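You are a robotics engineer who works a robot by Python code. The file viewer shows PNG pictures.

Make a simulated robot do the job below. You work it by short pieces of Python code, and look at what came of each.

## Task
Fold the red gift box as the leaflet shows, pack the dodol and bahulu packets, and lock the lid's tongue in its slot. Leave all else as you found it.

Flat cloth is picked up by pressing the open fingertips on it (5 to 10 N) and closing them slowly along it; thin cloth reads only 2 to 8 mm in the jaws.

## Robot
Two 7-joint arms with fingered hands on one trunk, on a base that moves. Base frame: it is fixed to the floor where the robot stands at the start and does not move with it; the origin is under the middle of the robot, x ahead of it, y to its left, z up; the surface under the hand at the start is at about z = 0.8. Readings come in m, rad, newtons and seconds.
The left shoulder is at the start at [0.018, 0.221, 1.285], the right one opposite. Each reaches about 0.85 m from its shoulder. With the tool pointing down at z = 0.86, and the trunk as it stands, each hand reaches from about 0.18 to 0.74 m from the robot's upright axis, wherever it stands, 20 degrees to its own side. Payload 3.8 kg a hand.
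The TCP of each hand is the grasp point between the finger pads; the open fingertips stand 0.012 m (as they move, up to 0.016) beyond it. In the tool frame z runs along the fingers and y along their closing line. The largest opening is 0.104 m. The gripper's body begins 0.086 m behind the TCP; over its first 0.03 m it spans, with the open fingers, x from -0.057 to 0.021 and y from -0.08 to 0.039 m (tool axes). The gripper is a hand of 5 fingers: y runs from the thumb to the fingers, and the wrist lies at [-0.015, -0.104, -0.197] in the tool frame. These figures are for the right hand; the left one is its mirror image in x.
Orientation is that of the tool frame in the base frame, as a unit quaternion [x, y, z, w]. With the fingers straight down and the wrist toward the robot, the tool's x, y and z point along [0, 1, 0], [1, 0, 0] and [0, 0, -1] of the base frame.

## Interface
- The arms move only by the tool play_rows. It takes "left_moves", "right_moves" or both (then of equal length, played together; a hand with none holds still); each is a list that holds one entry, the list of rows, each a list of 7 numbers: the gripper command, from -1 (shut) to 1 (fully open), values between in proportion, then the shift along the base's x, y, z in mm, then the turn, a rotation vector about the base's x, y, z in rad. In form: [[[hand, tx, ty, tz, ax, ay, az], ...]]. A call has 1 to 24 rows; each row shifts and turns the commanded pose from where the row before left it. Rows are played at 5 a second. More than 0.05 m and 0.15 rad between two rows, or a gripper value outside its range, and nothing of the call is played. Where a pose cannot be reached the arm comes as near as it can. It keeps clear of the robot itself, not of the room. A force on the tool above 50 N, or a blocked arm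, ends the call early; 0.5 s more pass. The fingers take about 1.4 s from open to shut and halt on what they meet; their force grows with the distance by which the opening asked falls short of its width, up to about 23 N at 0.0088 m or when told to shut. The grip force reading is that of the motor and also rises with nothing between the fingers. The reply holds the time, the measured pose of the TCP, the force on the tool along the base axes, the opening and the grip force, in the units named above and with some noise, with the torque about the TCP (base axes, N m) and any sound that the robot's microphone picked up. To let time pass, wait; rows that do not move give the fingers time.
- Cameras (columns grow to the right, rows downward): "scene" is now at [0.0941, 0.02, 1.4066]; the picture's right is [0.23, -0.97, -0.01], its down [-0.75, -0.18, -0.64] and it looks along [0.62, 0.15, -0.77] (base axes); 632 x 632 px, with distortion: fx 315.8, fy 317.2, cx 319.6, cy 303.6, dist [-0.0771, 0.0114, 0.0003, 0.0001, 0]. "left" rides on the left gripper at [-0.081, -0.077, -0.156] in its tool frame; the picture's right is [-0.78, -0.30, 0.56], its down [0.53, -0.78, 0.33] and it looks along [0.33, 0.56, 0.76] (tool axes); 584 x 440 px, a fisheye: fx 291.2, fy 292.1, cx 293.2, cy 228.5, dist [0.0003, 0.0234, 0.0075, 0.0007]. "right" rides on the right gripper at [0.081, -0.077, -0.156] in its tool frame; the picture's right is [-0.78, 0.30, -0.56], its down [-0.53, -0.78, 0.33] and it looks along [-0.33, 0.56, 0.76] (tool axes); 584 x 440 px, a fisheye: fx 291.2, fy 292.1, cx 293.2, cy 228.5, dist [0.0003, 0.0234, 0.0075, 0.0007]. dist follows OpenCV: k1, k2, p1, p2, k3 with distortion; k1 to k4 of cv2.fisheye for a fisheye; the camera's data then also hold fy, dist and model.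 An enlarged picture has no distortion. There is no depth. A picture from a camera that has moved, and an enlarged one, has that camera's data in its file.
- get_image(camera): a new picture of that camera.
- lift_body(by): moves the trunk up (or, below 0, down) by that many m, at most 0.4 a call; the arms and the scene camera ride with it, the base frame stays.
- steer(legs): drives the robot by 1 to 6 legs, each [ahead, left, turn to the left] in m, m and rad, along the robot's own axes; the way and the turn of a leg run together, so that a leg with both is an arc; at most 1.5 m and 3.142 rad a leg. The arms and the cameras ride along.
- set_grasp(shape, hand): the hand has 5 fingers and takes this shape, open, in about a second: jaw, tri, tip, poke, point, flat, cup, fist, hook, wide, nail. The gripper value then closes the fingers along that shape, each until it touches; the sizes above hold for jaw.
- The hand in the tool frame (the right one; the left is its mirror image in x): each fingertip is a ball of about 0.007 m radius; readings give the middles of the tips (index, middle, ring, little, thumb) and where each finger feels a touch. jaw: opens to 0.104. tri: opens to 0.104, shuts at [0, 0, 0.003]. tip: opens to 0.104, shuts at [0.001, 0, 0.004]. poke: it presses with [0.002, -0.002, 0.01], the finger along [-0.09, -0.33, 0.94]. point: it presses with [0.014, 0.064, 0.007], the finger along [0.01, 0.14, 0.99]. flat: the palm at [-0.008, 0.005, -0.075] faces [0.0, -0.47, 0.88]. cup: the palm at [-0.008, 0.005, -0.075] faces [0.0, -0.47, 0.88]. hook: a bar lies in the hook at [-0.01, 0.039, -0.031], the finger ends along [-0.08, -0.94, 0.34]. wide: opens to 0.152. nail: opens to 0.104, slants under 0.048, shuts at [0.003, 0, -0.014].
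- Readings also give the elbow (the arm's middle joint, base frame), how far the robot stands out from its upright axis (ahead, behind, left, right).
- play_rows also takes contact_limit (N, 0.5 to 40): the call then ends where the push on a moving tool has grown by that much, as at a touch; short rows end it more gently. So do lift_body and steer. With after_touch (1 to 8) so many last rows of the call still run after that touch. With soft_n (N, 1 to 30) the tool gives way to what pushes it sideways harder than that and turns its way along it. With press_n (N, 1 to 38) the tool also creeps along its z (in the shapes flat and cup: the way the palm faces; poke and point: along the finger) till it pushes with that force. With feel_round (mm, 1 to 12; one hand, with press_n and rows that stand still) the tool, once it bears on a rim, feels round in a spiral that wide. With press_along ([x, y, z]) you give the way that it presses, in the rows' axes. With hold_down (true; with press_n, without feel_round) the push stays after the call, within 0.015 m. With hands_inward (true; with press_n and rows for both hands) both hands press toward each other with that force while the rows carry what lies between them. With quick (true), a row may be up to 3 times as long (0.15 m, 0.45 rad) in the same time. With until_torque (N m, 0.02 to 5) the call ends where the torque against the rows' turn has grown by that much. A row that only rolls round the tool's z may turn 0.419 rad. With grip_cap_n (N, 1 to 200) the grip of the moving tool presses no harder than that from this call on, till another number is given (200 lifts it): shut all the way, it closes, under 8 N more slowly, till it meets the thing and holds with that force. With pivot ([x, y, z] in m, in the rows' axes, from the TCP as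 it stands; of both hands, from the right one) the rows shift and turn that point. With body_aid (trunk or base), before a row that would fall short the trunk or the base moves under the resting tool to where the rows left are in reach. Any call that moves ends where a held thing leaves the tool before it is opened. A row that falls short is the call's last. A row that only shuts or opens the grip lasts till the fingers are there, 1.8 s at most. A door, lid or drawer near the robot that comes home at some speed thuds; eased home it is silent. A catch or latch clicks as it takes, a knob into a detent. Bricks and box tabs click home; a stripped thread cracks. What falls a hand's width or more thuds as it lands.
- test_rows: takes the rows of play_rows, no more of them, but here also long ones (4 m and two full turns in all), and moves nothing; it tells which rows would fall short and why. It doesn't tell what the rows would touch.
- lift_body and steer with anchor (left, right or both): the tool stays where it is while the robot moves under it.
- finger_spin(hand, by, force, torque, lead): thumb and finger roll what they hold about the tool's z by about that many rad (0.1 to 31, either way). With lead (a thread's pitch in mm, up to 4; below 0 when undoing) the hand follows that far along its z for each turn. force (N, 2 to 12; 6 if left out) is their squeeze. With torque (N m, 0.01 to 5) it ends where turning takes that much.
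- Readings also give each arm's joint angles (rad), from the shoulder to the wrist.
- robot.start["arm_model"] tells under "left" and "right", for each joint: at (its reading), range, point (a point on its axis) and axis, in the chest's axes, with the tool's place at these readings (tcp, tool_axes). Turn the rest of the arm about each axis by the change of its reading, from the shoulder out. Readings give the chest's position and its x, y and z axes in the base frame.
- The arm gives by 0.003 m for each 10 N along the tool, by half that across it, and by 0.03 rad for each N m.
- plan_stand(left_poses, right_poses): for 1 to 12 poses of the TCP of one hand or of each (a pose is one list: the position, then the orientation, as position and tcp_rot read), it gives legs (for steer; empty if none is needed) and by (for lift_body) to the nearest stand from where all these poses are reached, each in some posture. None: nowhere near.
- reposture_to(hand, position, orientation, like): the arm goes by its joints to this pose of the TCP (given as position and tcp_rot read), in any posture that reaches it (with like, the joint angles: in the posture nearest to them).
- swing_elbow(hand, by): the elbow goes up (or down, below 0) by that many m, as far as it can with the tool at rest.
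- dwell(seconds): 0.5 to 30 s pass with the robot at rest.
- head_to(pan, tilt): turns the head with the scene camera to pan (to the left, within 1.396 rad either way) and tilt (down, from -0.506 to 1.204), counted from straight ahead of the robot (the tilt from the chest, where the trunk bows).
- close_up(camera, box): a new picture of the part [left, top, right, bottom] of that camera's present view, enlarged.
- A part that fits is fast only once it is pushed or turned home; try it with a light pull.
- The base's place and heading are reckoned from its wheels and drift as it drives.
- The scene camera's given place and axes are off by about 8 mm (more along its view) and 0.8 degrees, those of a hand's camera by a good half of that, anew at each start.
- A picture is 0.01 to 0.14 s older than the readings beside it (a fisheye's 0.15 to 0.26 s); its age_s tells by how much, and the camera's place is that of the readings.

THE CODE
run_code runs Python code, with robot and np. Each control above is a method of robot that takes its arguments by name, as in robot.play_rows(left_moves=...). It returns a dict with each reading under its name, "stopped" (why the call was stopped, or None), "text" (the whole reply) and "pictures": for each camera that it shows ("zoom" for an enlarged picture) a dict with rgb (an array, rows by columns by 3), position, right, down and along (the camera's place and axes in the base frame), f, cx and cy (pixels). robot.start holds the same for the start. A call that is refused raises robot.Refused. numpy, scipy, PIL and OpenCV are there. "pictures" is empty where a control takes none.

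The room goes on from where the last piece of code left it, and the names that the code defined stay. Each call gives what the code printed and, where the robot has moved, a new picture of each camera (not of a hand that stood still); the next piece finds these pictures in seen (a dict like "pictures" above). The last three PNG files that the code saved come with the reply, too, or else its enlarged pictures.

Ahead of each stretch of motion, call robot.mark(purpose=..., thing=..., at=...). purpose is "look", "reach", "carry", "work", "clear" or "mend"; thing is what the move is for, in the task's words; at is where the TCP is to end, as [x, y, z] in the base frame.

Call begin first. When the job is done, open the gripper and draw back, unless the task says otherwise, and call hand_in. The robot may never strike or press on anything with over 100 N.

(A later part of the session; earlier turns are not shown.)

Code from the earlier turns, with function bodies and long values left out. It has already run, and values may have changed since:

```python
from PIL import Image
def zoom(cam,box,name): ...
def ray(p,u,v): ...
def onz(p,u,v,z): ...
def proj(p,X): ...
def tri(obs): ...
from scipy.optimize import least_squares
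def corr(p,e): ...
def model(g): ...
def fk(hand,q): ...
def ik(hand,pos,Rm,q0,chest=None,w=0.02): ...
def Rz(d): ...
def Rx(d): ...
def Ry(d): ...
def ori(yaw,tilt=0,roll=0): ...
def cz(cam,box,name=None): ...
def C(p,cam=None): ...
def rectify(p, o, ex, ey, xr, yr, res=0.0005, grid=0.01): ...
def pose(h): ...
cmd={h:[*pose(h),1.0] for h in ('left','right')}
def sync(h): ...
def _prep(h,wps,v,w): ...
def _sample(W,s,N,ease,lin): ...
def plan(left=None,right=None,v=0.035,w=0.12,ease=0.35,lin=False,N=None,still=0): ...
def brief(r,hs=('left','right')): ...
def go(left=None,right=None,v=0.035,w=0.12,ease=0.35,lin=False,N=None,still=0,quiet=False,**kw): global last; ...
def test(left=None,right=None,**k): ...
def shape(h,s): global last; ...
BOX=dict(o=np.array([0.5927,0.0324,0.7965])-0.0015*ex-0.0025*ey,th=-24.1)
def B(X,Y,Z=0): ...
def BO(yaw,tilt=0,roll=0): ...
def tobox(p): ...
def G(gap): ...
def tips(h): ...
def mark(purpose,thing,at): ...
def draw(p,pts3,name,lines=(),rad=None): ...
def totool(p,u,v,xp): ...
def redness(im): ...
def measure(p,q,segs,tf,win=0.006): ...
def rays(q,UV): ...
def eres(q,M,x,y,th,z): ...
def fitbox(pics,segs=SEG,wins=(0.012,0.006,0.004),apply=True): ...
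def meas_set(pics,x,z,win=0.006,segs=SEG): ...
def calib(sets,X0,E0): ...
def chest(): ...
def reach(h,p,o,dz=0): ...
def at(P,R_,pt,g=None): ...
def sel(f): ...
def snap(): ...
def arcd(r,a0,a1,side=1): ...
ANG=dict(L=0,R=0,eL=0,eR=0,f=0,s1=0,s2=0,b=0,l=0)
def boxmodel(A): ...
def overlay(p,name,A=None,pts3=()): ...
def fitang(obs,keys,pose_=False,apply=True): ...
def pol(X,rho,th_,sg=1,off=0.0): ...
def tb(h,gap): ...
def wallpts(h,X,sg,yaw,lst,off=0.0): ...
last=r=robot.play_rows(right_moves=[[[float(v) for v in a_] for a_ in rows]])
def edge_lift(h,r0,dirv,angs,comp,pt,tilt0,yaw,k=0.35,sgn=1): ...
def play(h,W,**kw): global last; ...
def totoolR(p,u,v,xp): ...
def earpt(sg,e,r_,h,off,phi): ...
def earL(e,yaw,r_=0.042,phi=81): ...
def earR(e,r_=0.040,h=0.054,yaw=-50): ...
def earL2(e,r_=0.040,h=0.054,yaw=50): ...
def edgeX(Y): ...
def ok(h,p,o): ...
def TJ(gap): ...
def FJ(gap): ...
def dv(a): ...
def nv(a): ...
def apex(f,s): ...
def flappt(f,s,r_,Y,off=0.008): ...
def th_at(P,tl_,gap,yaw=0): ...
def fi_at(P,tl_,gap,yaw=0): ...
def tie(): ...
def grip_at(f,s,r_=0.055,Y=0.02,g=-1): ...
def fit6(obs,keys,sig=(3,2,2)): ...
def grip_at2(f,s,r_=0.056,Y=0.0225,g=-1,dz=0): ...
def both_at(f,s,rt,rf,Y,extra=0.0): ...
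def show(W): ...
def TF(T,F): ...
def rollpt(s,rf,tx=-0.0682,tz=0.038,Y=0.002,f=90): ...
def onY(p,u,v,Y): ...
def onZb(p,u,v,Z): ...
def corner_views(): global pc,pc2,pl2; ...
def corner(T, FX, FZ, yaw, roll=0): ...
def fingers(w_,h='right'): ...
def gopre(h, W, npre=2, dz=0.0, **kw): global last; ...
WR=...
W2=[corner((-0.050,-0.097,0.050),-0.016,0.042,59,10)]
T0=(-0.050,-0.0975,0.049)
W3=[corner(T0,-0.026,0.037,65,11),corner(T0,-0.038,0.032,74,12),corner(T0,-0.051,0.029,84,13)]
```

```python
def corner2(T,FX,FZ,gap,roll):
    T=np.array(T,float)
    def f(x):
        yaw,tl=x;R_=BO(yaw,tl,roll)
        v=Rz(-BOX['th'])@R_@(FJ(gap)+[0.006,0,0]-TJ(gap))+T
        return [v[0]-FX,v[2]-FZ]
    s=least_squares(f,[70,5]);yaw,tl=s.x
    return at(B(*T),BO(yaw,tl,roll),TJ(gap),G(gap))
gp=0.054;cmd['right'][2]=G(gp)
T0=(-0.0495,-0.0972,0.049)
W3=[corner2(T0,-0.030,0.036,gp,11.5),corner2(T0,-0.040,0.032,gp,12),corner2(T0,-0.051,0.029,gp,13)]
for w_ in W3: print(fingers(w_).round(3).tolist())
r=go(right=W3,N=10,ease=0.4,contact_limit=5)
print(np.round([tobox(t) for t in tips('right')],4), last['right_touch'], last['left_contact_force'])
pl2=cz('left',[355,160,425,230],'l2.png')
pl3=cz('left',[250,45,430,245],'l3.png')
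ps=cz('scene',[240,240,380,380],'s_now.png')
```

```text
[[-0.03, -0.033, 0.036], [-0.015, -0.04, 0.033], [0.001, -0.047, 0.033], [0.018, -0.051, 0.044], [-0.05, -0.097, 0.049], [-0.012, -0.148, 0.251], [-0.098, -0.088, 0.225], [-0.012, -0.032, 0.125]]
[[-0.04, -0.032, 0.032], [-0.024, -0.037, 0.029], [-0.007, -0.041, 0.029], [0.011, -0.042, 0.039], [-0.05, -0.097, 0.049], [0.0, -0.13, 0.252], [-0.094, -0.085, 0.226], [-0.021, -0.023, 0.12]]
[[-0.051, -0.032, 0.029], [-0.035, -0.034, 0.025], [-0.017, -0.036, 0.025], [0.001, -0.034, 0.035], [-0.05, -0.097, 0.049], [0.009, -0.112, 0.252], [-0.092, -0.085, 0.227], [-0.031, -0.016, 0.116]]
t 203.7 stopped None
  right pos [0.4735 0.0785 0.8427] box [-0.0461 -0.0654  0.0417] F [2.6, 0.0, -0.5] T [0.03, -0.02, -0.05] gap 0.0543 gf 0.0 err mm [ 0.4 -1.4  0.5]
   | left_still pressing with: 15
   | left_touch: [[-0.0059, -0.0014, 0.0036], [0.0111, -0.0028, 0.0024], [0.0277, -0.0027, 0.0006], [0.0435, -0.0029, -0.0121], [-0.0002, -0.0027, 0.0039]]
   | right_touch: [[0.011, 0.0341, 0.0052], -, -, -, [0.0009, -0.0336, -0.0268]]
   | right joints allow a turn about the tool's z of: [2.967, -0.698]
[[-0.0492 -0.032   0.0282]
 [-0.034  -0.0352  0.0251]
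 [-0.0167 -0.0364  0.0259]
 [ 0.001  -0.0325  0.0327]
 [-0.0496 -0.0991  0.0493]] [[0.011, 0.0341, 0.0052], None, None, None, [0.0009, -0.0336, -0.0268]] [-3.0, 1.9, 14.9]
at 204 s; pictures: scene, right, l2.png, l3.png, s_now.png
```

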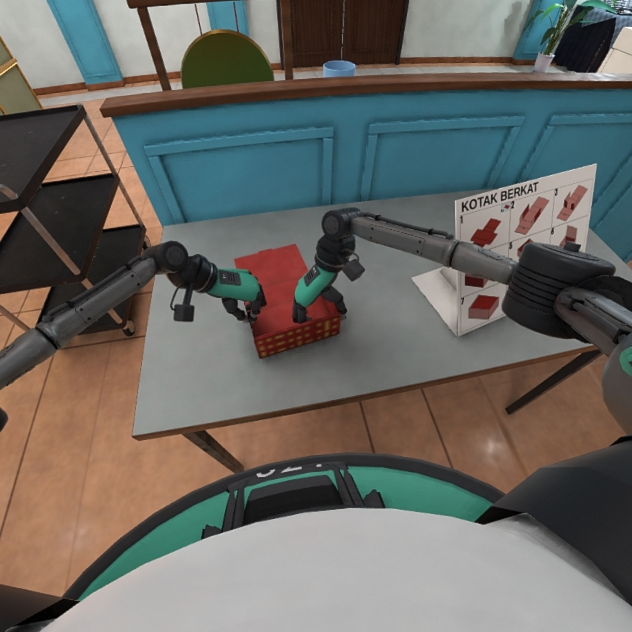

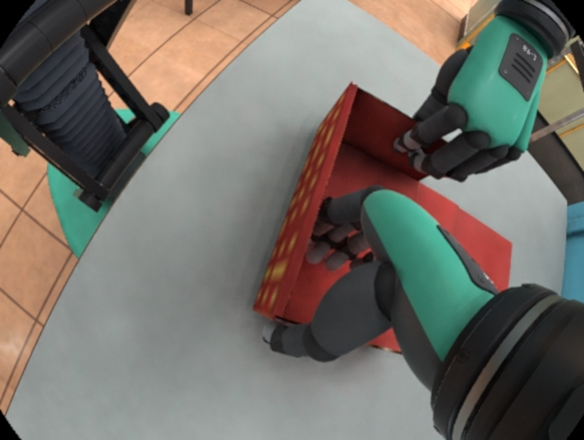

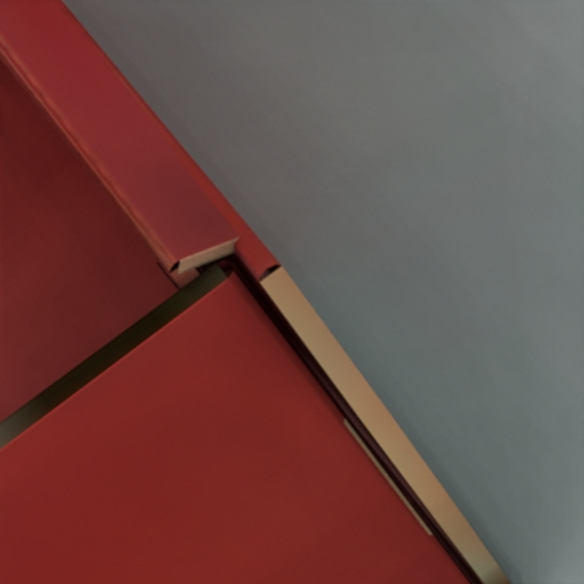

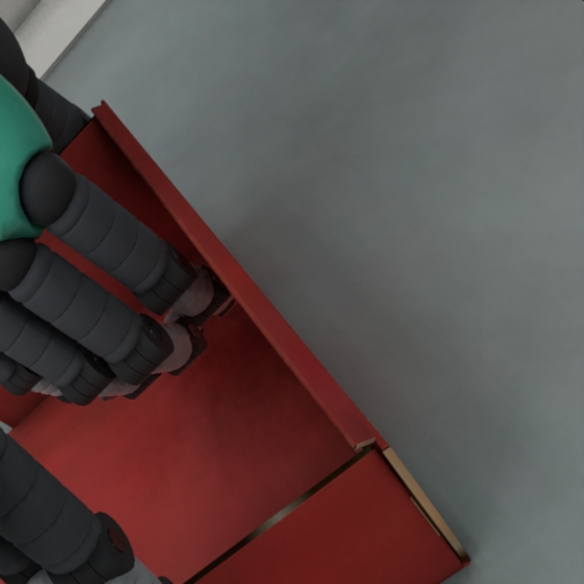

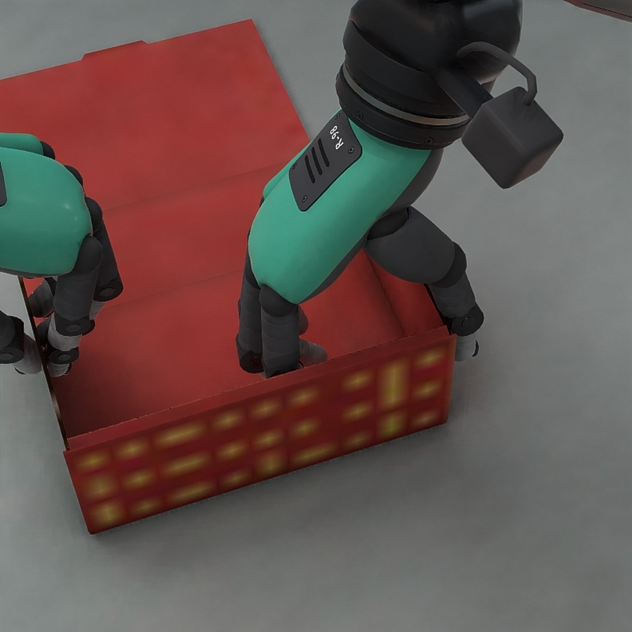

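```python
T0=(-0.0505,-0.0972,0.048)
W3=[corner2(T0,-0.057,0.026,gp,14)]
r=go(right=W3,N=6,ease=0.2,contact_limit=5)
print(np.round([tobox(t) for t in tips('right')],4), last['right_touch'], last['left_contact_force'])
pl2=cz('left',[355,160,425,230],'l2.png')
pl3=cz('left',[250,45,430,245],'l3.png')
ps=cz('scene',[240,240,380,380],'s_now.png')
```

```text
t 205.7 stopped stopped in row 6 (right hand): the force on the tool changed by as much as was asked; the commanded pose now lies on the row's line, as far along as the tool got
  right pos [0.4744 0.0781 0.8415] box [-0.0452 -0.0658  0.0405] F [1.7, -2.7, -0.6] T [0.08, -0.11, -0.15] gap 0.0479 gf 5.8 err mm [0. 0. 0.]
   | left_still pressing with: 15
   | left_touch: [[-0.0047, -0.0015, 0.0042], [0.0107, -0.0021, 0.0033], [0.0275, -0.0014, 0.0007], [0.0424, -0.0033, -0.0109], [0.0001, -0.0026, 0.0029]]
   | right_touch: [[0.0101, 0.0311, 0.0075], -, -, -, [0.0022, -0.031, -0.0275]]
   | right joints allow a turn about the tool's z of: [2.967, -0.698]
   | stopped in row 6 (right hand): the force on the tool changed by as much as was asked; the commanded pose now lies on the row's line, as far along as the tool got
[[-0.0503 -0.0363  0.0284]
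 [-0.0349 -0.0375  0.0233]
 [-0.0183 -0.0403  0.0255]
 [-0.0006 -0.0365  0.0328]
 [-0.049  -0.0958  0.0473]] [[0.0101, 0.0311, 0.0075], None, None, None, [0.0022, -0.031, -0.0275]] [-2.5, 3.5, 14.2]
at 206 s; pictures: scene, right, l2.png, l3.png, s_now.png
```

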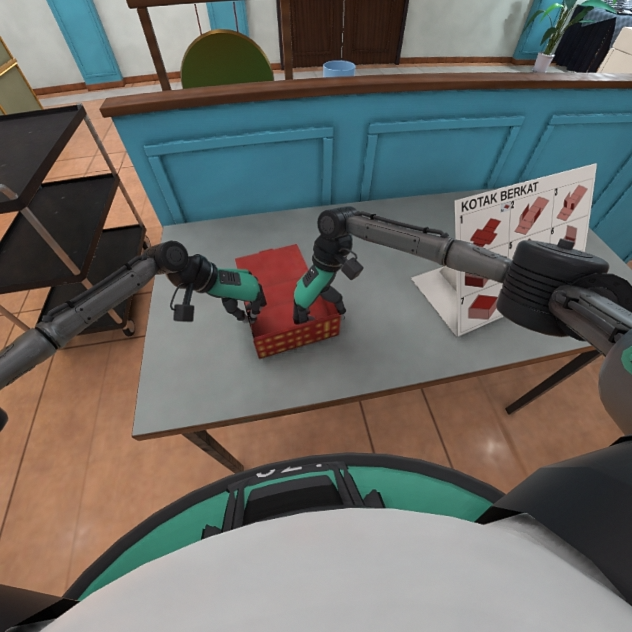

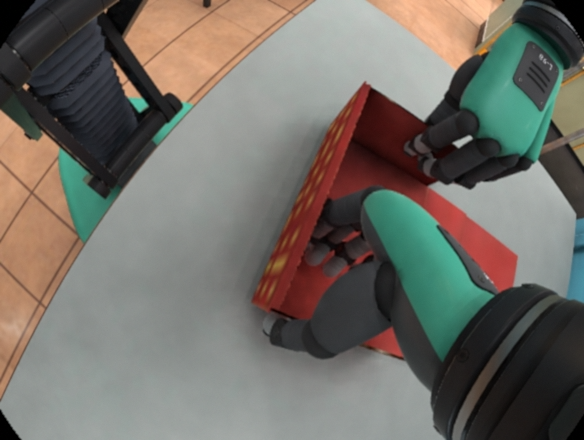

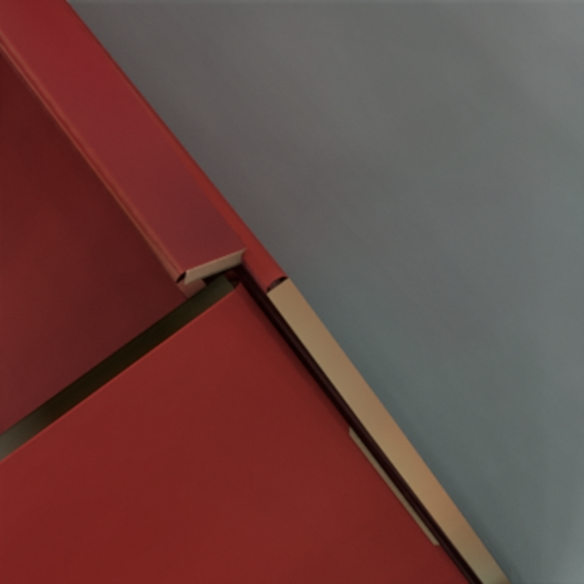

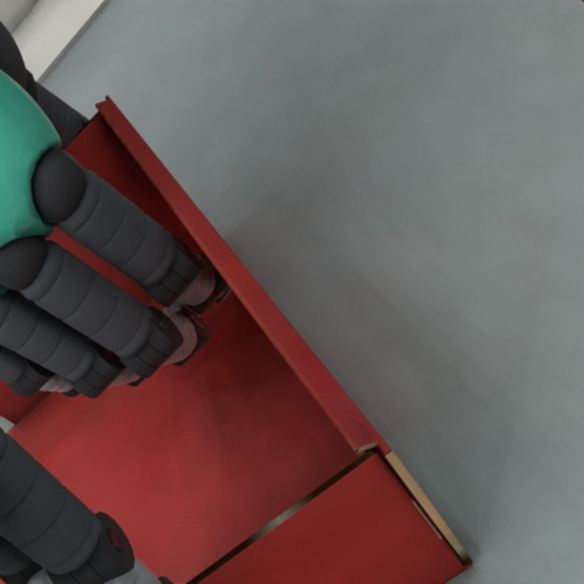

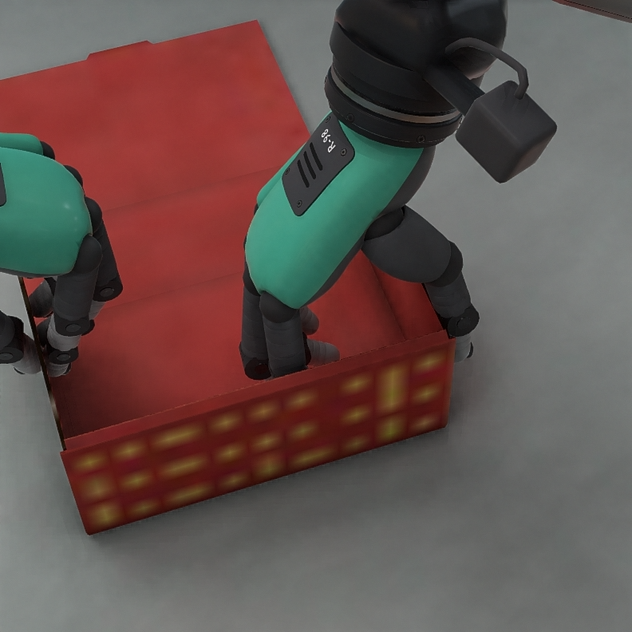

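```python
print(last['text'][-600:]);print(cmd['right'][2],G(gp),gp)
sync('right')
T0=(-0.049,-0.0975,0.048)
W3=[corner2(T0,-0.039,0.031,gp,12)]
mark('work','inner flap of the red gift box',W3[-1][0])
r=go(right=W3,N=4,ease=0.3,still=2)
print(np.round([tobox(t) for t in tips('right')],4), last['right_touch'], last['left_contact_force'])
pl2=cz('left',[355,160,425,230],'l2.png')
pl3=cz('left',[250,45,430,245],'l3.png')
```

```text
2, -1.328, 1.175, 1.48, -1.342, -0.965]
right_elbow: [0.2521, -0.1123, 1.1366]
right joints allow a turn about the tool's z of: [2.967, -0.698]
trunk travel left (down, up): [-0.356, 0.1]
robot x, y, heading: [0.0511, 0.243, -0.158]
stands out: [0.564, 0.343, 0.432, 0.395]
chest position: [0.0303, 0.2482, 1.2857]
chest axes: [[0.9877, -0.154, -0.0267], [0.154, 0.9881, 0.0002], [0.0263, -0.0043, 0.9996]]
head pan, tilt: [-0.201, 0.902]
stopped in row 6 (right hand): the force on the tool changed by as much as was asked; the commanded pose now lies on the row's line, as far along as the tool got
0.03846153846153855 0.03846153846153855 0.054
t 207.0 stopped None
  right pos [0.478  0.0805 0.842 ] box [-0.0416 -0.0634  0.041 ] F [1.7, -2.2, 0.6] T [0.01, 0.0, -0.02] gap 0.0463 gf 0.5 err mm [-1.3  1.5 -0.9]
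   | left_mean force: [-2.88, 2.06, 14.9]
   | left_still pressing with: 15
   | left_touch: [[-0.0045, -0.001, 0.0038], [0.012, -0.0023, 0.0025], [0.0279, -0.0025, 0.0003], [0.043, -0.0028, -0.0118], [0.0004, -0.0031, 0.0032]]
   | right_mean force: [1.04, -2.32, 0.76]
   | right_touch: [[0.0097, 0.0302, 0.0097], -, -, -, [0.0015, -0.0271, 0.0022]]
   | right joints allow a turn about the tool's z of: [3.316, -0.698]
[[-0.0425 -0.0345  0.0307]
 [-0.0266 -0.0398  0.0273]
 [-0.0105 -0.0482  0.0295]
 [ 0.0079 -0.0475  0.0378]
 [-0.0498 -0.0949  0.0462]] [[0.0097, 0.0302, 0.0097], None, None, None, [0.0015, -0.0271, 0.0022]] [-3.3, 2.9, 14.7]
at 207 s; pictures: scene, right, l2.png, l3.png
```

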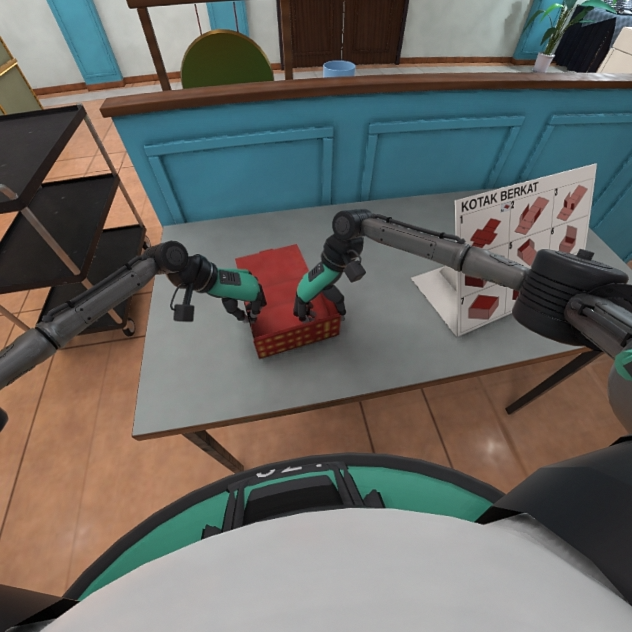

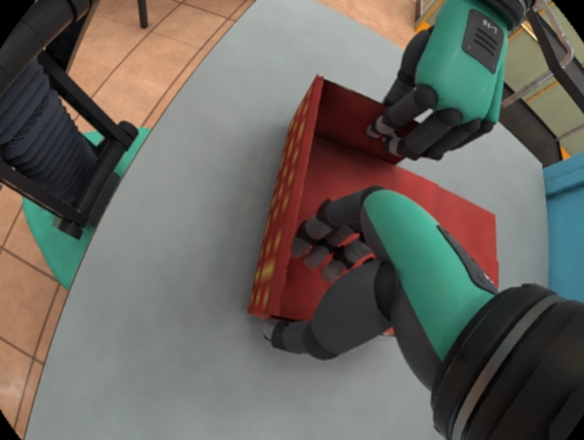

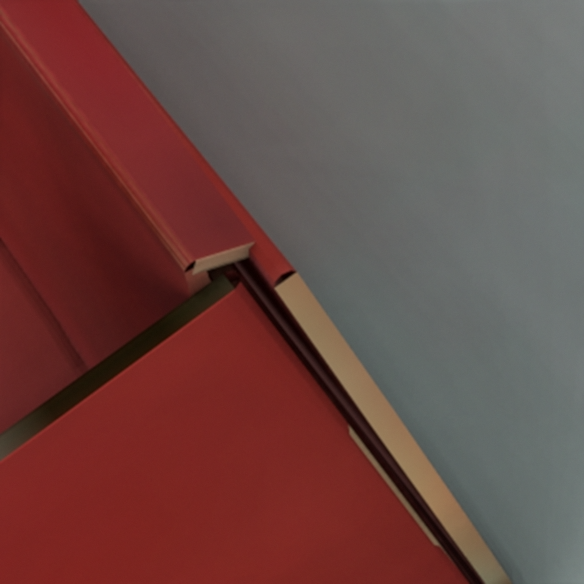

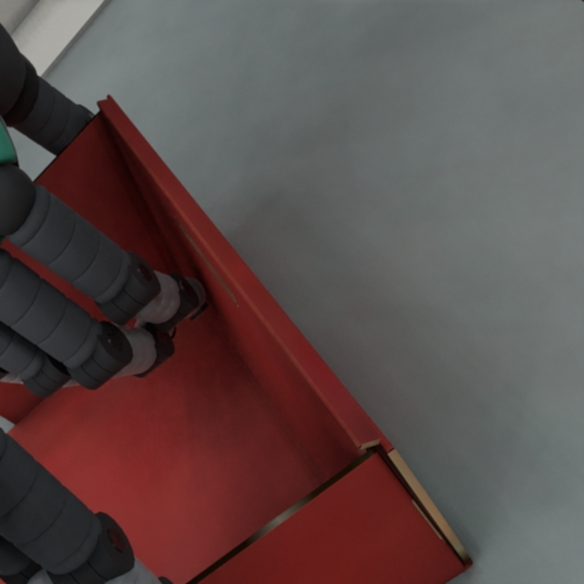

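```python
import cv2
def enh(p,name,g=0.55):
    im=p['rgb'].astype(np.float32)/255
    lo,hi=np.percentile(im,0.5),np.percentile(im,99.5)
    im=np.clip((im-lo)/(hi-lo),0,1)**g
    Image.fromarray((im*255).astype(np.uint8)).save(name)
pt1=cz('left',[310,135,390,215]);enh(pt1,'t1.png')
pt2=cz('left',[275,85,355,165]);enh(pt2,'t2.png')
print(tobox(pt1['position']))
```

```text
[-0.0625  0.1724  0.2042]
at 207 s; pictures: t1.png, t2.png
```

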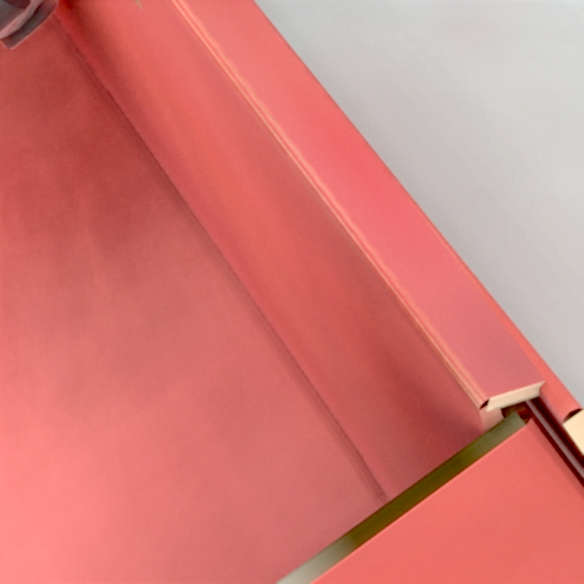

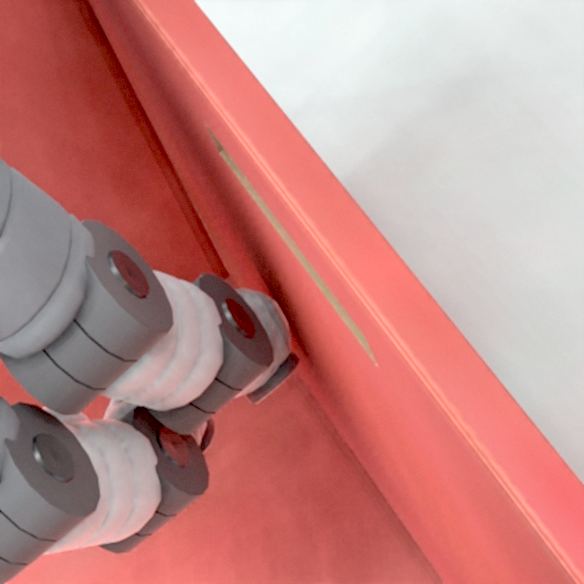

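```python
def strip_angle(p,h1,h2):
    q=onZb(p,*h1,0.0796);r_=onY(p,*h2,q[1]);return np.degrees(np.arctan2(r_[2]-q[2],r_[0]-q[0])),np.linalg.norm(r_-q)
print('now',strip_angle(pl2,(252,248),(193,266)),'vertical',strip_angle(pl2,(243,253),(186,275)),'first',strip_angle(pl2,(275,216),(220,231)))
sync('left');q=tobox(cmd['left'][0]);print(q)
mark('work','side walls of the red gift box',B(q[0],q[1]+0.0015,q[2]))
r=go(left=[(B(q[0]-0.0004,q[1]+0.0012,q[2]),cmd['left'][1],-1)],N=2,ease=0,press_n=15,hold_down=True,still=1)
gp=0.050
T0=(-0.0495,-0.0985,0.047)
W3=[corner2(T0,-0.041,0.031,gp,12)]
r=go(right=W3,N=2,ease=0,still=3)
print(np.round([tobox(t) for t in tips('right')],4), last['right_touch'], last['left_contact_force'])
pl2=cz('left',[355,160,425,230],'l2.png')
pc2=cz('right',[235,285,305,355],'c2.png')
```

```text
now (np.float64(35.32602901802154), np.float64(0.004331608279269028)) vertical (np.float64(28.975380154477023), np.float64(0.004105434493549146)) first (np.float64(37.53881275505674), np.float64(0.004087213460282919))
[0.0152 0.0892 0.0492]
t 207.8 stopped None
  left pos [0.5341 0.2335 0.8501] box [0.0153 0.0893 0.0491] F [-4.1, 1.2, 15.2] T [0.08, -0.03, -0.19] gap 0.0 gf 23.1 err mm [0. 0. 0.]
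   | left_still pressing with: 15
   | left_touch: [[-0.0054, -0.0012, 0.0037], [0.011, -0.0014, 0.0024], [0.0278, -0.0017, 0.0003], [0.043, -0.003, -0.0128], [-0.0002, -0.0038, 0.0038]]
   | right_touch: [[0.0101, 0.0303, 0.0106], -, -, -, [0.0019, -0.0265, 0.0015]]
   | left joints allow a turn about the tool's z of: [1.222, -3.665]
t 209.3 stopped None
  right pos [0.4781 0.0779 0.841 ] box [-0.0415 -0.066   0.04  ] F [0.8, -1.0, 0.2] T [-0.01, 0.01, 0.01] gap 0.0502 gf 0.1 err mm [-0.   1.7 -1.4]
   | left_mean force: [-3.28, 0.62, 15.02]
   | left_still pressing with: 15
   | left_touch: [[-0.0046, -0.0013, 0.0039], [0.0117, -0.0005, 0.0028], [0.0281, -0.0025, -0.0005], [0.0424, -0.0029, -0.0119], [0.0002, -0.0035, 0.0031]]
   | right_mean force: [0.65, -0.19, 0.38]
   | right_touch: [[0.0102, 0.0332, 0.0098], -, -, -, -]
   | right joints allow a turn about the tool's z of: [3.316, -0.873]
[[-0.0415 -0.0346  0.0294]
 [-0.0251 -0.0393  0.0266]
 [-0.0094 -0.0437  0.0263]
 [ 0.0097 -0.0432  0.0337]
 [-0.0498 -0.0975  0.0452]] [[0.0102, 0.0332, 0.0098], None, None, None, None] [-3.5, 0.9, 15.5]
at 209 s; pictures: scene, right, l2.png, c2.png
```

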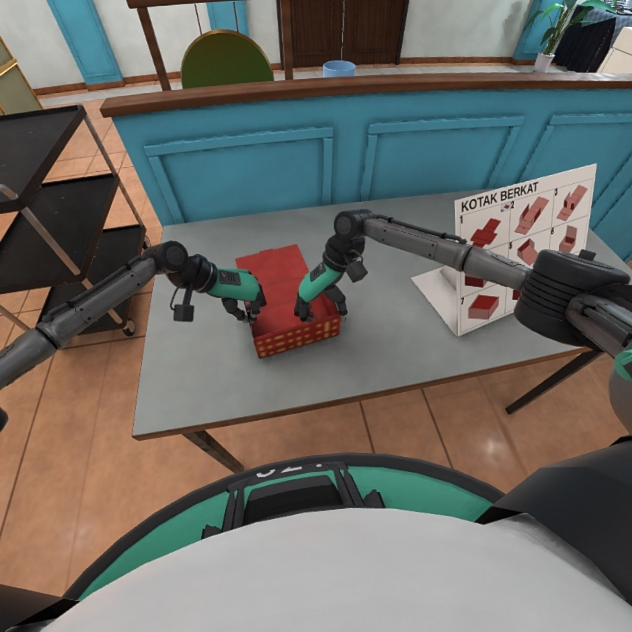

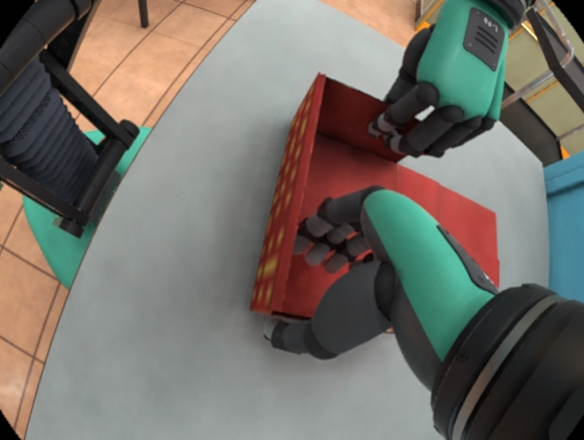

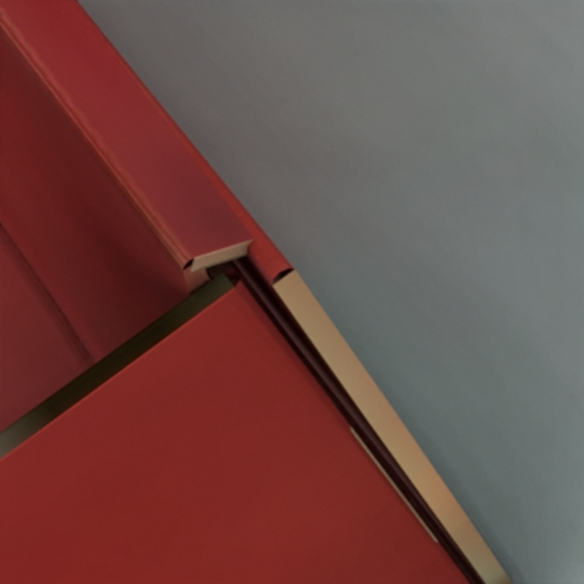

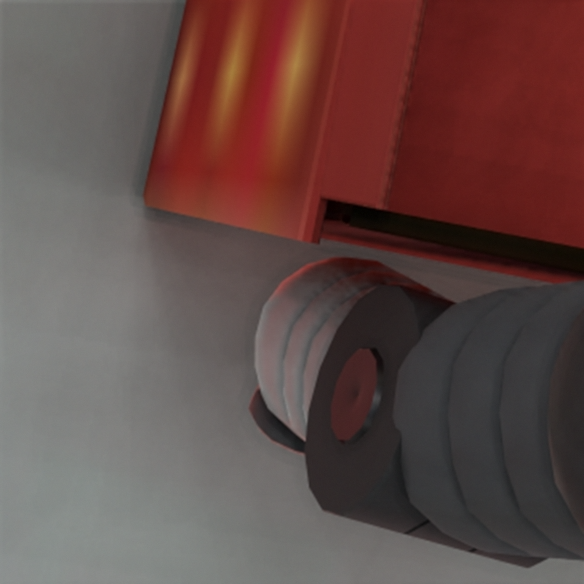

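```python
ps=cz('scene',[225,235,365,375],'s_now.png')
import os,glob
print(len(glob.glob('*.png')),sorted(glob.glob('*zoom*.png'),key=lambda s:int(s.split('_')[0]) if s[0].isdigit() else 0)[:12])
```

```text
12 []
at 209 s; pictures: s_now.png
```

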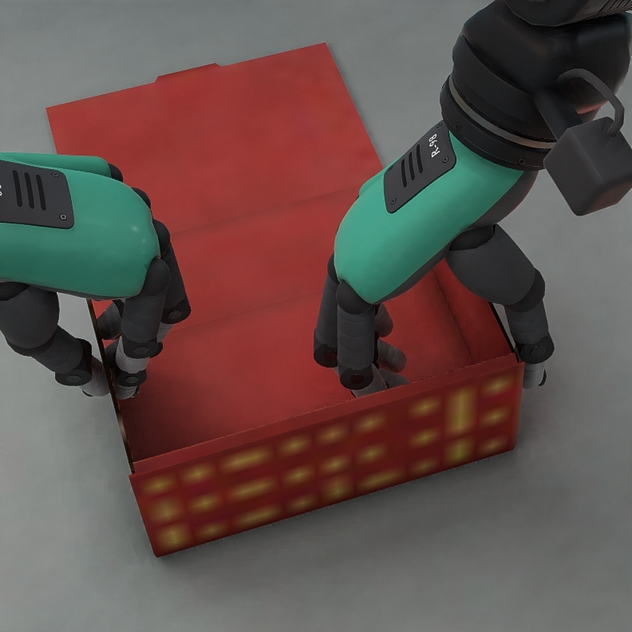

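```python
ANG.update(s1=56,s2=116,f=89.5,L=91,R=91)
obs=[(ps,{'bfL':(158,557),'bfR':(514,449),'ftL':(130,476),'ftR':(521,362),'lidL':(47,108),'lidR':(326,42)})]
fitang(obs,['f'],pose_=True,apply=True)
tp=np.array([tobox(t) for t in tips('right')]);print(tp.round(4))
def about_index(I,yaw,gap,tl,roll):
    return at(B(*I),BO(yaw,tl,roll),FJ(gap)+[0.006,0,0],G(gap))
I0=np.array([tp[0,0]-0.005,-0.033,0.029])
WS_=[about_index(I0+[0.002,0,0],82,0.060,14,12),about_index(I0,72,0.066,13,11),about_index(I0,58,0.060,12,9),about_index(I0,40,0.036,10,6),about_index(I0,20,0.020,7,3),about_index(I0,4,0.014,4,0)]
for w_ in WS_: print(fingers(w_).round(3).tolist())
test(right=WS_,v=0.015,w=0.1)
```

```text
{'f': np.float64(88.9)} [ 0.5185  0.1435 -0.5544] res mm [1.4 0.8 0.4 1.5 1.3 1.6]
[[-0.0402 -0.0346  0.0294]
 [-0.0237 -0.039   0.0266]
 [-0.0079 -0.0432  0.0263]
 [ 0.0112 -0.0424  0.0337]
 [-0.0475 -0.0976  0.0452]]
[[-0.043, -0.033, 0.029], [-0.027, -0.036, 0.026], [-0.01, -0.039, 0.026], [0.008, -0.038, 0.036], [-0.047, -0.105, 0.047], [0.006, -0.131, 0.25], [-0.092, -0.095, 0.223], [-0.025, -0.025, 0.118]]
[[-0.045, -0.033, 0.029], [-0.03, -0.039, 0.026], [-0.013, -0.044, 0.027], [0.004, -0.047, 0.037], [-0.063, -0.109, 0.047], [-0.019, -0.143, 0.25], [-0.109, -0.091, 0.222], [-0.029, -0.032, 0.119]]
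[[-0.045, -0.033, 0.029], [-0.031, -0.042, 0.026], [-0.016, -0.051, 0.028], [-0.001, -0.058, 0.039], [-0.078, -0.097, 0.045], [-0.052, -0.143, 0.249], [-0.127, -0.071, 0.219], [-0.031, -0.033, 0.119]]
[[-0.045, -0.033, 0.029], [-0.035, -0.046, 0.027], [-0.023, -0.059, 0.029], [-0.011, -0.07, 0.042], [-0.079, -0.069, 0.039], [-0.089, -0.124, 0.246], [-0.137, -0.034, 0.211], [-0.028, -0.028, 0.117]]
[[-0.045, -0.033, 0.029], [-0.039, -0.049, 0.028], [-0.033, -0.065, 0.031], [-0.026, -0.079, 0.044], [-0.075, -0.05, 0.034], [-0.124, -0.095, 0.242], [-0.137, 0.005, 0.203], [-0.026, -0.029, 0.117]]
[[-0.045, -0.033, 0.029], [-0.044, -0.05, 0.029], [-0.043, -0.067, 0.033], [-0.041, -0.082, 0.047], [-0.072, -0.041, 0.033], [-0.147, -0.061, 0.238], [-0.129, 0.036, 0.195], [-0.028, -0.03, 0.118]]
every row is in reach
right fingertips at the last pose, as now bent (base frame): [[0.491, 0.114, 0.827], [0.491, 0.097, 0.828], [0.493, 0.081, 0.832], [0.497, 0.066, 0.843], [0.426, 0.103, 0.834]]
at 209 s; pictures: scene
```

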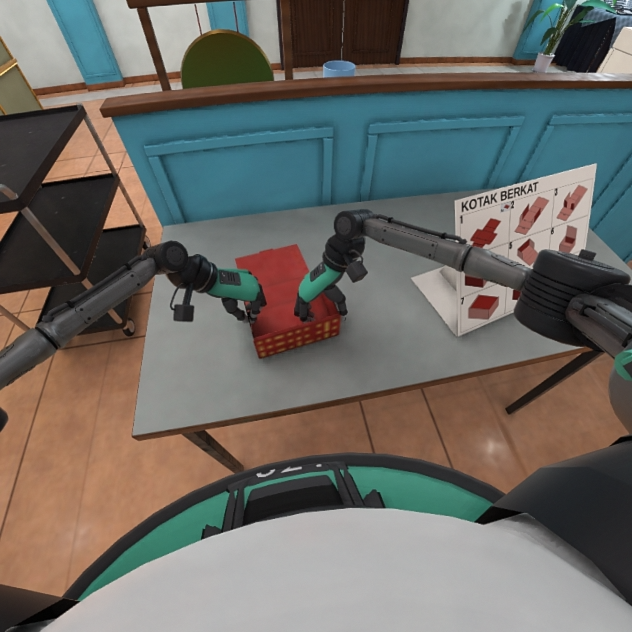

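```python
def golag(h,W,lag=0.7,**kw):
    global last
    pk={k:kw.pop(k) for k in ('v','w','ease','lin','N','still') if k in kw}
    g0=cmd[h][2];rows,end=plan(**{h:W},**pk);a=[list(r_) for r_ in rows[h]]
    gs=np.array([g0]+[r_[0] for r_ in a]);t=np.arange(len(gs))
    for i in range(len(a)): a[i][0]=float(np.interp(i+1-lag,t,gs))
    if abs(a[-1][0]-gs[-1])>1e-6: a.append([float(gs[-1]),0,0,0,0,0,0])
    n=len(a);k=int(np.ceil(n/24));m=int(np.ceil(n/k))
    for i in range(0,n,m):
        last=robot.play_rows(**{h+'_moves':[a[i:i+m]]},**kw)
        if i+m<n and not last['stopped']:
            for l in last['text'].split('\n'):
                if 'sound' in l or 'click' in l or 'heard' in l: print('   |',l)
        if last['stopped']: break
    cmd[h]=end[h]
    if last['stopped']: sync(h)
    brief(last,[h]);return last
X0=-0.0455
WS_=[about_index((X0+0.002,-0.033,0.029),82,0.064,11,12),about_index((X0,-0.032,0.029),72,0.074,5,10),about_index((X0,-0.029,0.029),57,0.074,2,7),about_index((X0,-0.024,0.028),40,0.048,0,4),about_index((X0,-0.018,0.027),20,0.028,0,2),about_index((X0-0.001,-0.012,0.026),3,0.016,0,0)]
for w_ in WS_: print(fingers(w_)[:5].round(3).tolist())
mark('work','inner flap of the red gift box',WS_[-1][0])
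r=golag('right',WS_,N=16,ease=0.4)
print(np.round([tobox(t) for t in tips('right')],4), last['right_touch'], last['left_contact_force'])
q=tobox(cmd['right'][0])
r=go(right=[(B(-0.0588,q[1],q[2]),BO(0,0),-1)],N=2,ease=0,grip_cap_n=14,still=3)
print(np.round([tobox(t) for t in tips('right')],4), last['right_touch'], last['left_contact_force'])
pl2=cz('left',[355,160,425,230],'l2.png')
pl3=cz('left',[250,45,430,245],'l3.png')
```

```text
[[-0.044, -0.033, 0.029], [-0.027, -0.036, 0.026], [-0.01, -0.038, 0.026], [0.008, -0.039, 0.036], [-0.048, -0.109, 0.044]]
[[-0.045, -0.032, 0.029], [-0.03, -0.037, 0.026], [-0.013, -0.043, 0.027], [0.004, -0.047, 0.038], [-0.067, -0.117, 0.037]]
[[-0.046, -0.029, 0.029], [-0.031, -0.038, 0.027], [-0.017, -0.048, 0.029], [-0.003, -0.056, 0.041], [-0.088, -0.106, 0.033]]
[[-0.045, -0.024, 0.028], [-0.035, -0.037, 0.027], [-0.024, -0.05, 0.03], [-0.013, -0.062, 0.043], [-0.089, -0.068, 0.029]]
[[-0.046, -0.018, 0.027], [-0.04, -0.034, 0.026], [-0.034, -0.05, 0.03], [-0.029, -0.065, 0.043], [-0.083, -0.038, 0.028]]
[[-0.046, -0.012, 0.026], [-0.046, -0.029, 0.026], [-0.045, -0.046, 0.03], [-0.044, -0.061, 0.044], [-0.076, -0.02, 0.028]]
t 214.7 stopped None
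  right pos [0.4571 0.1282 0.8306] box [-0.0612 -0.0159  0.0296] F [1.8, -1.4, 0.2] T [0.01, -0.03, 0.0] gap 0.0145 gf 2.4 err mm [-0.4  2.9 -0.4]
   | left_still pressing with: 15
   | left_touch: [[-0.0053, -0.0013, 0.0036], [0.0099, -0.0006, 0.0036], [0.0279, -0.0026, 0.0001], [0.0431, -0.0032, -0.012], [-0.0002, -0.0033, 0.0033]]
   | right_touch: [-, [-0.0112, 0.0081, 0.0023], [-0.0268, 0.0061, 0.0005], -, -]
   | right joints allow a turn about the tool's z of: [1.745, -3.665]
[[-0.0476 -0.01    0.0254]
 [-0.0469 -0.0261  0.0265]
 [-0.0478 -0.0426  0.0281]
 [-0.0468 -0.0581  0.0413]
 [-0.0679 -0.0151  0.0283]] [None, [-0.0112, 0.0081, 0.0023], [-0.0268, 0.0061, 0.0005], None, None] [-2.8, 0.6, 14.8]
t 216.1 stopped None
  right pos [0.4574 0.1274 0.8301] box [-0.0609 -0.0167  0.0291] F [0.9, 1.7, -0.4] T [0.01, -0.01, 0.07] gap 0.0108 gf 13.9 err mm [-2.1  2.1 -0.9]
   | left_mean force: [-1.5, -0.54, 13.75]
   | left_still pressing with: 15
   | left_touch: [[-0.0055, -0.0002, 0.0044], [0.0099, -0.0011, 0.0029], [0.0279, -0.002, -0.0002], [0.0432, -0.0024, -0.0118], [0.0005, -0.0028, 0.0037]]
   | right_mean force: [0.46, 0.89, 0.25]
   | right_touch: [[0.0061, 0.0051, 0.0029], [-0.0106, 0.0069, 0.0033], [-0.0266, 0.0055, 0.0007], [-0.0428, 0.0065, -0.0116], [0.0006, 0.0, 0.0002]]
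   | right joints allow a turn about the tool's z of: [1.571, -3.665]
[[-0.0509 -0.0112  0.0257]
 [-0.0497 -0.0279  0.0258]
 [-0.0502 -0.0437  0.0289]
 [-0.0487 -0.0596  0.0404]
 [-0.0667 -0.016   0.0271]] [[0.0061, 0.0051, 0.0029], [-0.0106, 0.0069, 0.0033], [-0.0266, 0.0055, 0.0007], [-0.0428, 0.0065, -0.0116], [0.0006, 0.0, 0.0002]] [-1.4, -0.4, 14.3]
at 216 s; pictures: scene, right, l2.png, l3.png
```

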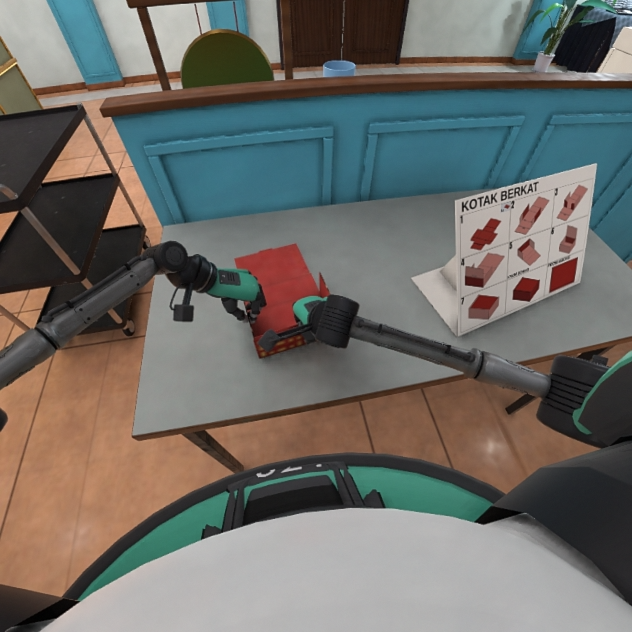

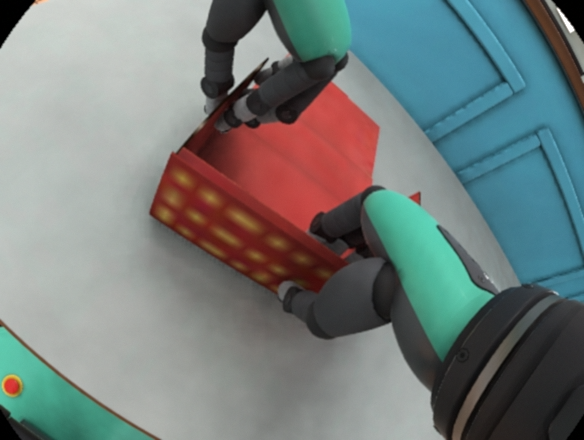

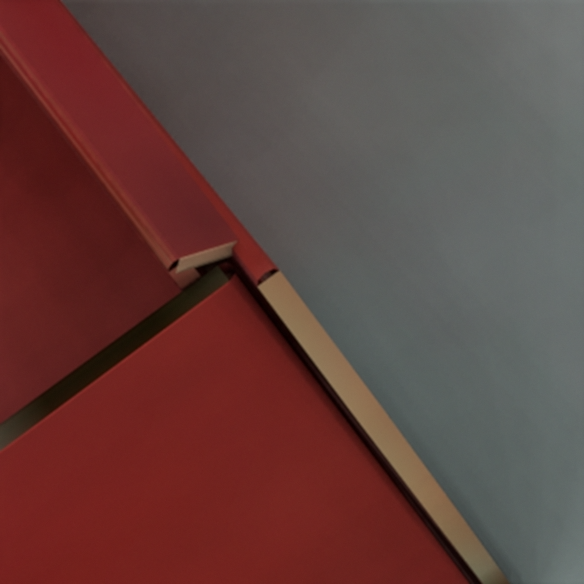

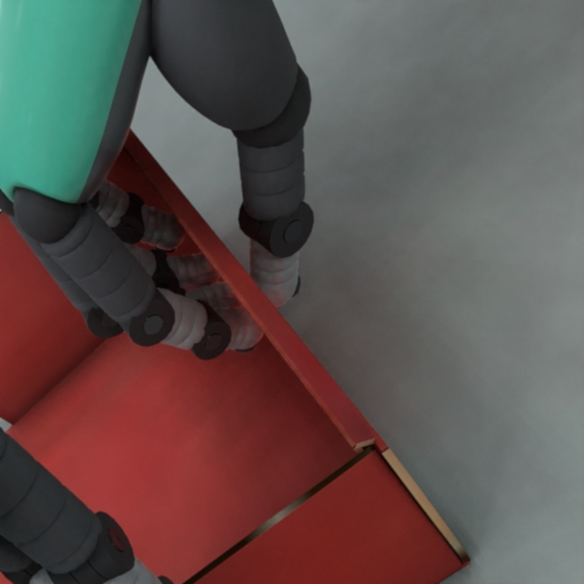

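```python
ps=cz('scene',[225,235,365,375],'s_now.png')
pb=cz('scene',[295,255,345,315],'b.png')
pc=cz('right',[130,60,330,260],'c.png')
print(strip_angle(pl2,(235,245),(178,268)))
```

```text
(np.float64(26.162530038615017), np.float64(0.0040214536665524065))
at 216 s; pictures: s_now.png, b.png, c.png
```

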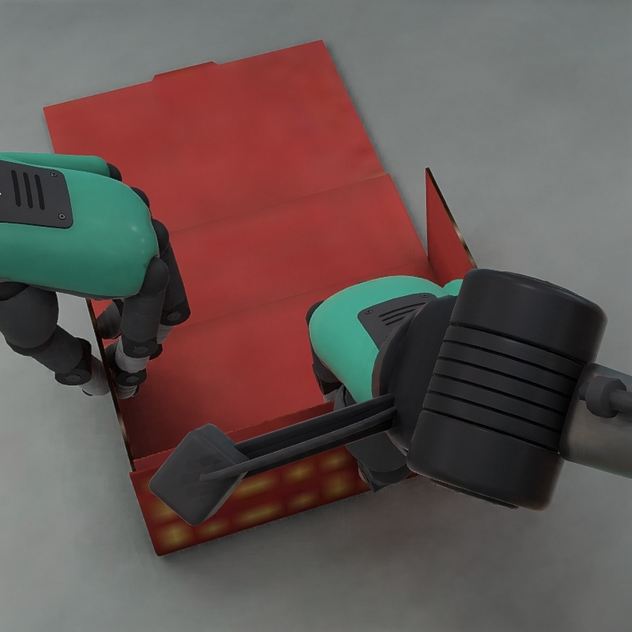

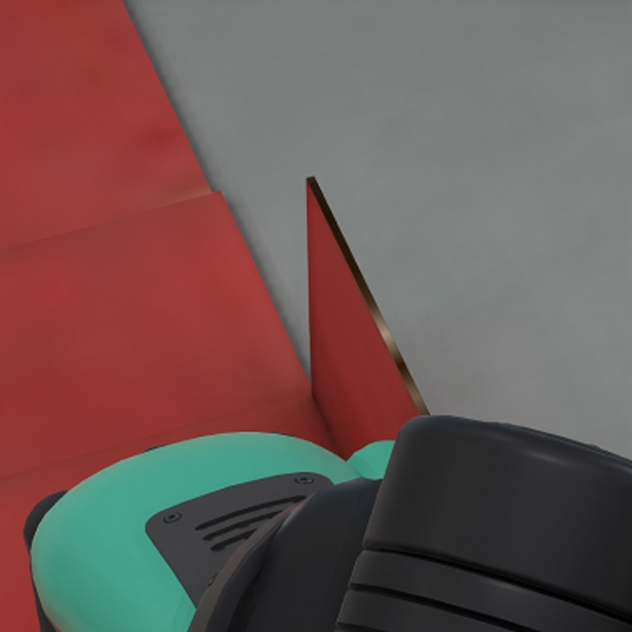

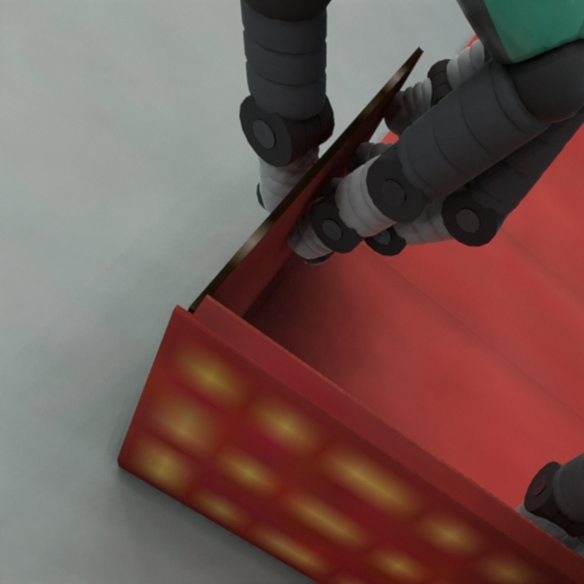

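```python
obs=[(ps,{'bfL':(158,556),'ftL':(130,474),'lidL':(43,107),'lidR':(323,40),'btR':(388,173),'tbR':(428,168)}),(pb,{'tbR':(311,178),'btR':(219,191),'bbR':(313,397)})]
fitang(obs,['f','R'],pose_=True,apply=True)
tp=np.array([tobox(t) for t in tips('right')]);xc=(tp[:3,0].mean()+tp[4,0])/2;print('pinch centre',xc)
sync('left');q=tobox(cmd['left'][0])
gl=0.026;XR=xc+0.002
oP=BO(-90,-22)
WL=[(B(q[0],q[1]+0.002,0.102),BO(-90,-4),G(gl)),at(B(-0.03,0.085,0.108),BO(-90,-16),TJ(gl),G(gl)),at(B(XR,0.070,0.104),oP,TJ(gl),G(gl)),at(B(XR,0.068,0.099),oP,TJ(gl),G(gl))]
print(fingers(WL[-1],'left').round(3).tolist())
rp,rR=pose('right');print('right cam',tobox(rp+rR@[0.081,-0.077,-0.156]))
test(left=WL,v=0.02)
```

```text
{'f': np.float64(87.9), 'R': np.float64(91.0)} [0.5212 0.1433 0.0251] res mm [2.3 0.6 1.4 0.5 1.1 0.3 0.3 0.7 0.4]
pinch centre -0.06148831379791217
[[-0.065, 0.03, 0.112], [-0.048, 0.03, 0.112], [-0.031, 0.032, 0.116], [-0.016, 0.037, 0.129], [-0.059, 0.068, 0.099], [-0.044, 0.22, 0.252], [-0.14, 0.18, 0.225], [-0.067, 0.059, 0.198]]
right cam [-0.1405  0.0637  0.186 ]
every row is in reach
left fingertips at the last pose, as now bent (base frame): [[0.457, 0.19, 0.9], [0.472, 0.191, 0.901], [0.49, 0.193, 0.903], [0.505, 0.198, 0.914], [0.462, 0.201, 0.897]]
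at 216 s; pictures: scene
```

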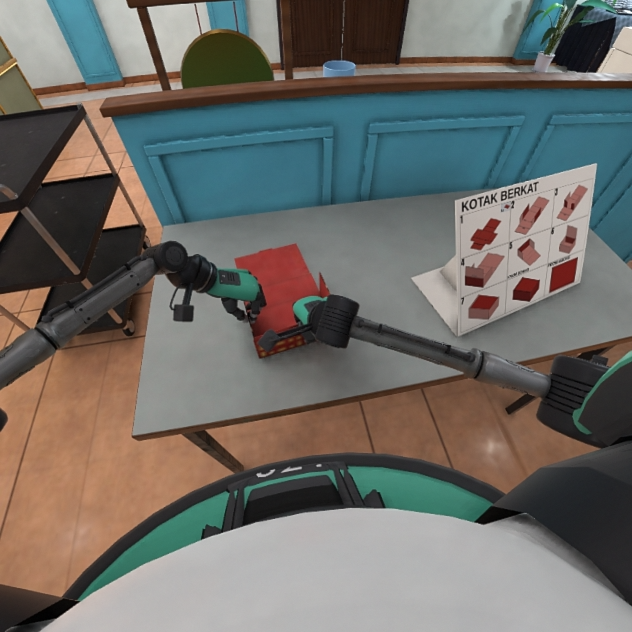

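```python
sync('left');q=tobox(cmd['left'][0]);cmd['left'][0]=cmd['left'][0]+np.array([0,0,-0.006])
gl=0.020
WL=[(B(q[0],q[1]+0.002,0.100),BO(-90,-4),G(gl)),at(B(-0.028,0.088,0.110),BO(-90,-16),TJ(gl),G(gl)),at(B(XR,0.073,0.104),oP,TJ(gl),G(gl))]
mark('work','inner flap of the red gift box',at(B(XR,0.073,0.088),oP,TJ(gl))[0])
r=gopre('left',WL,npre=2,dz=0.005,v=0.022,w=0.1,ease=0.6)
print(np.round([tobox(t) for t in tips('left')],4))
pc=cz('right',[130,60,330,260],'c.png')
pl=cz('left',[230,200,430,400],'l_now.png')
```

```text
t 218.6 stopped None
  left pos [0.4618 0.2031 0.9123] box [-0.0594  0.0598  0.1113] F [-0.6, -0.3, 0.0] T [-0.02, 0.04, 0.0] gap 0.0205 gf 0.0 err mm [ 0.1  1.9 -1.4]
   | right_touch: [[0.0053, 0.0067, 0.0028], [-0.0098, 0.0053, 0.0029], [-0.027, 0.0038, -0.0001], -, [0.0, 0.0003, 0.0009]]
   | left joints allow a turn about the tool's z of: [2.618, -0.349]
[[-0.0655  0.0427  0.114 ]
 [-0.0481  0.043   0.1135]
 [-0.0323  0.0436  0.1166]
 [-0.0174  0.0471  0.1292]
 [-0.0591  0.0747  0.102 ]]
at 219 s; pictures: scene, left, c.png, l_now.png
```

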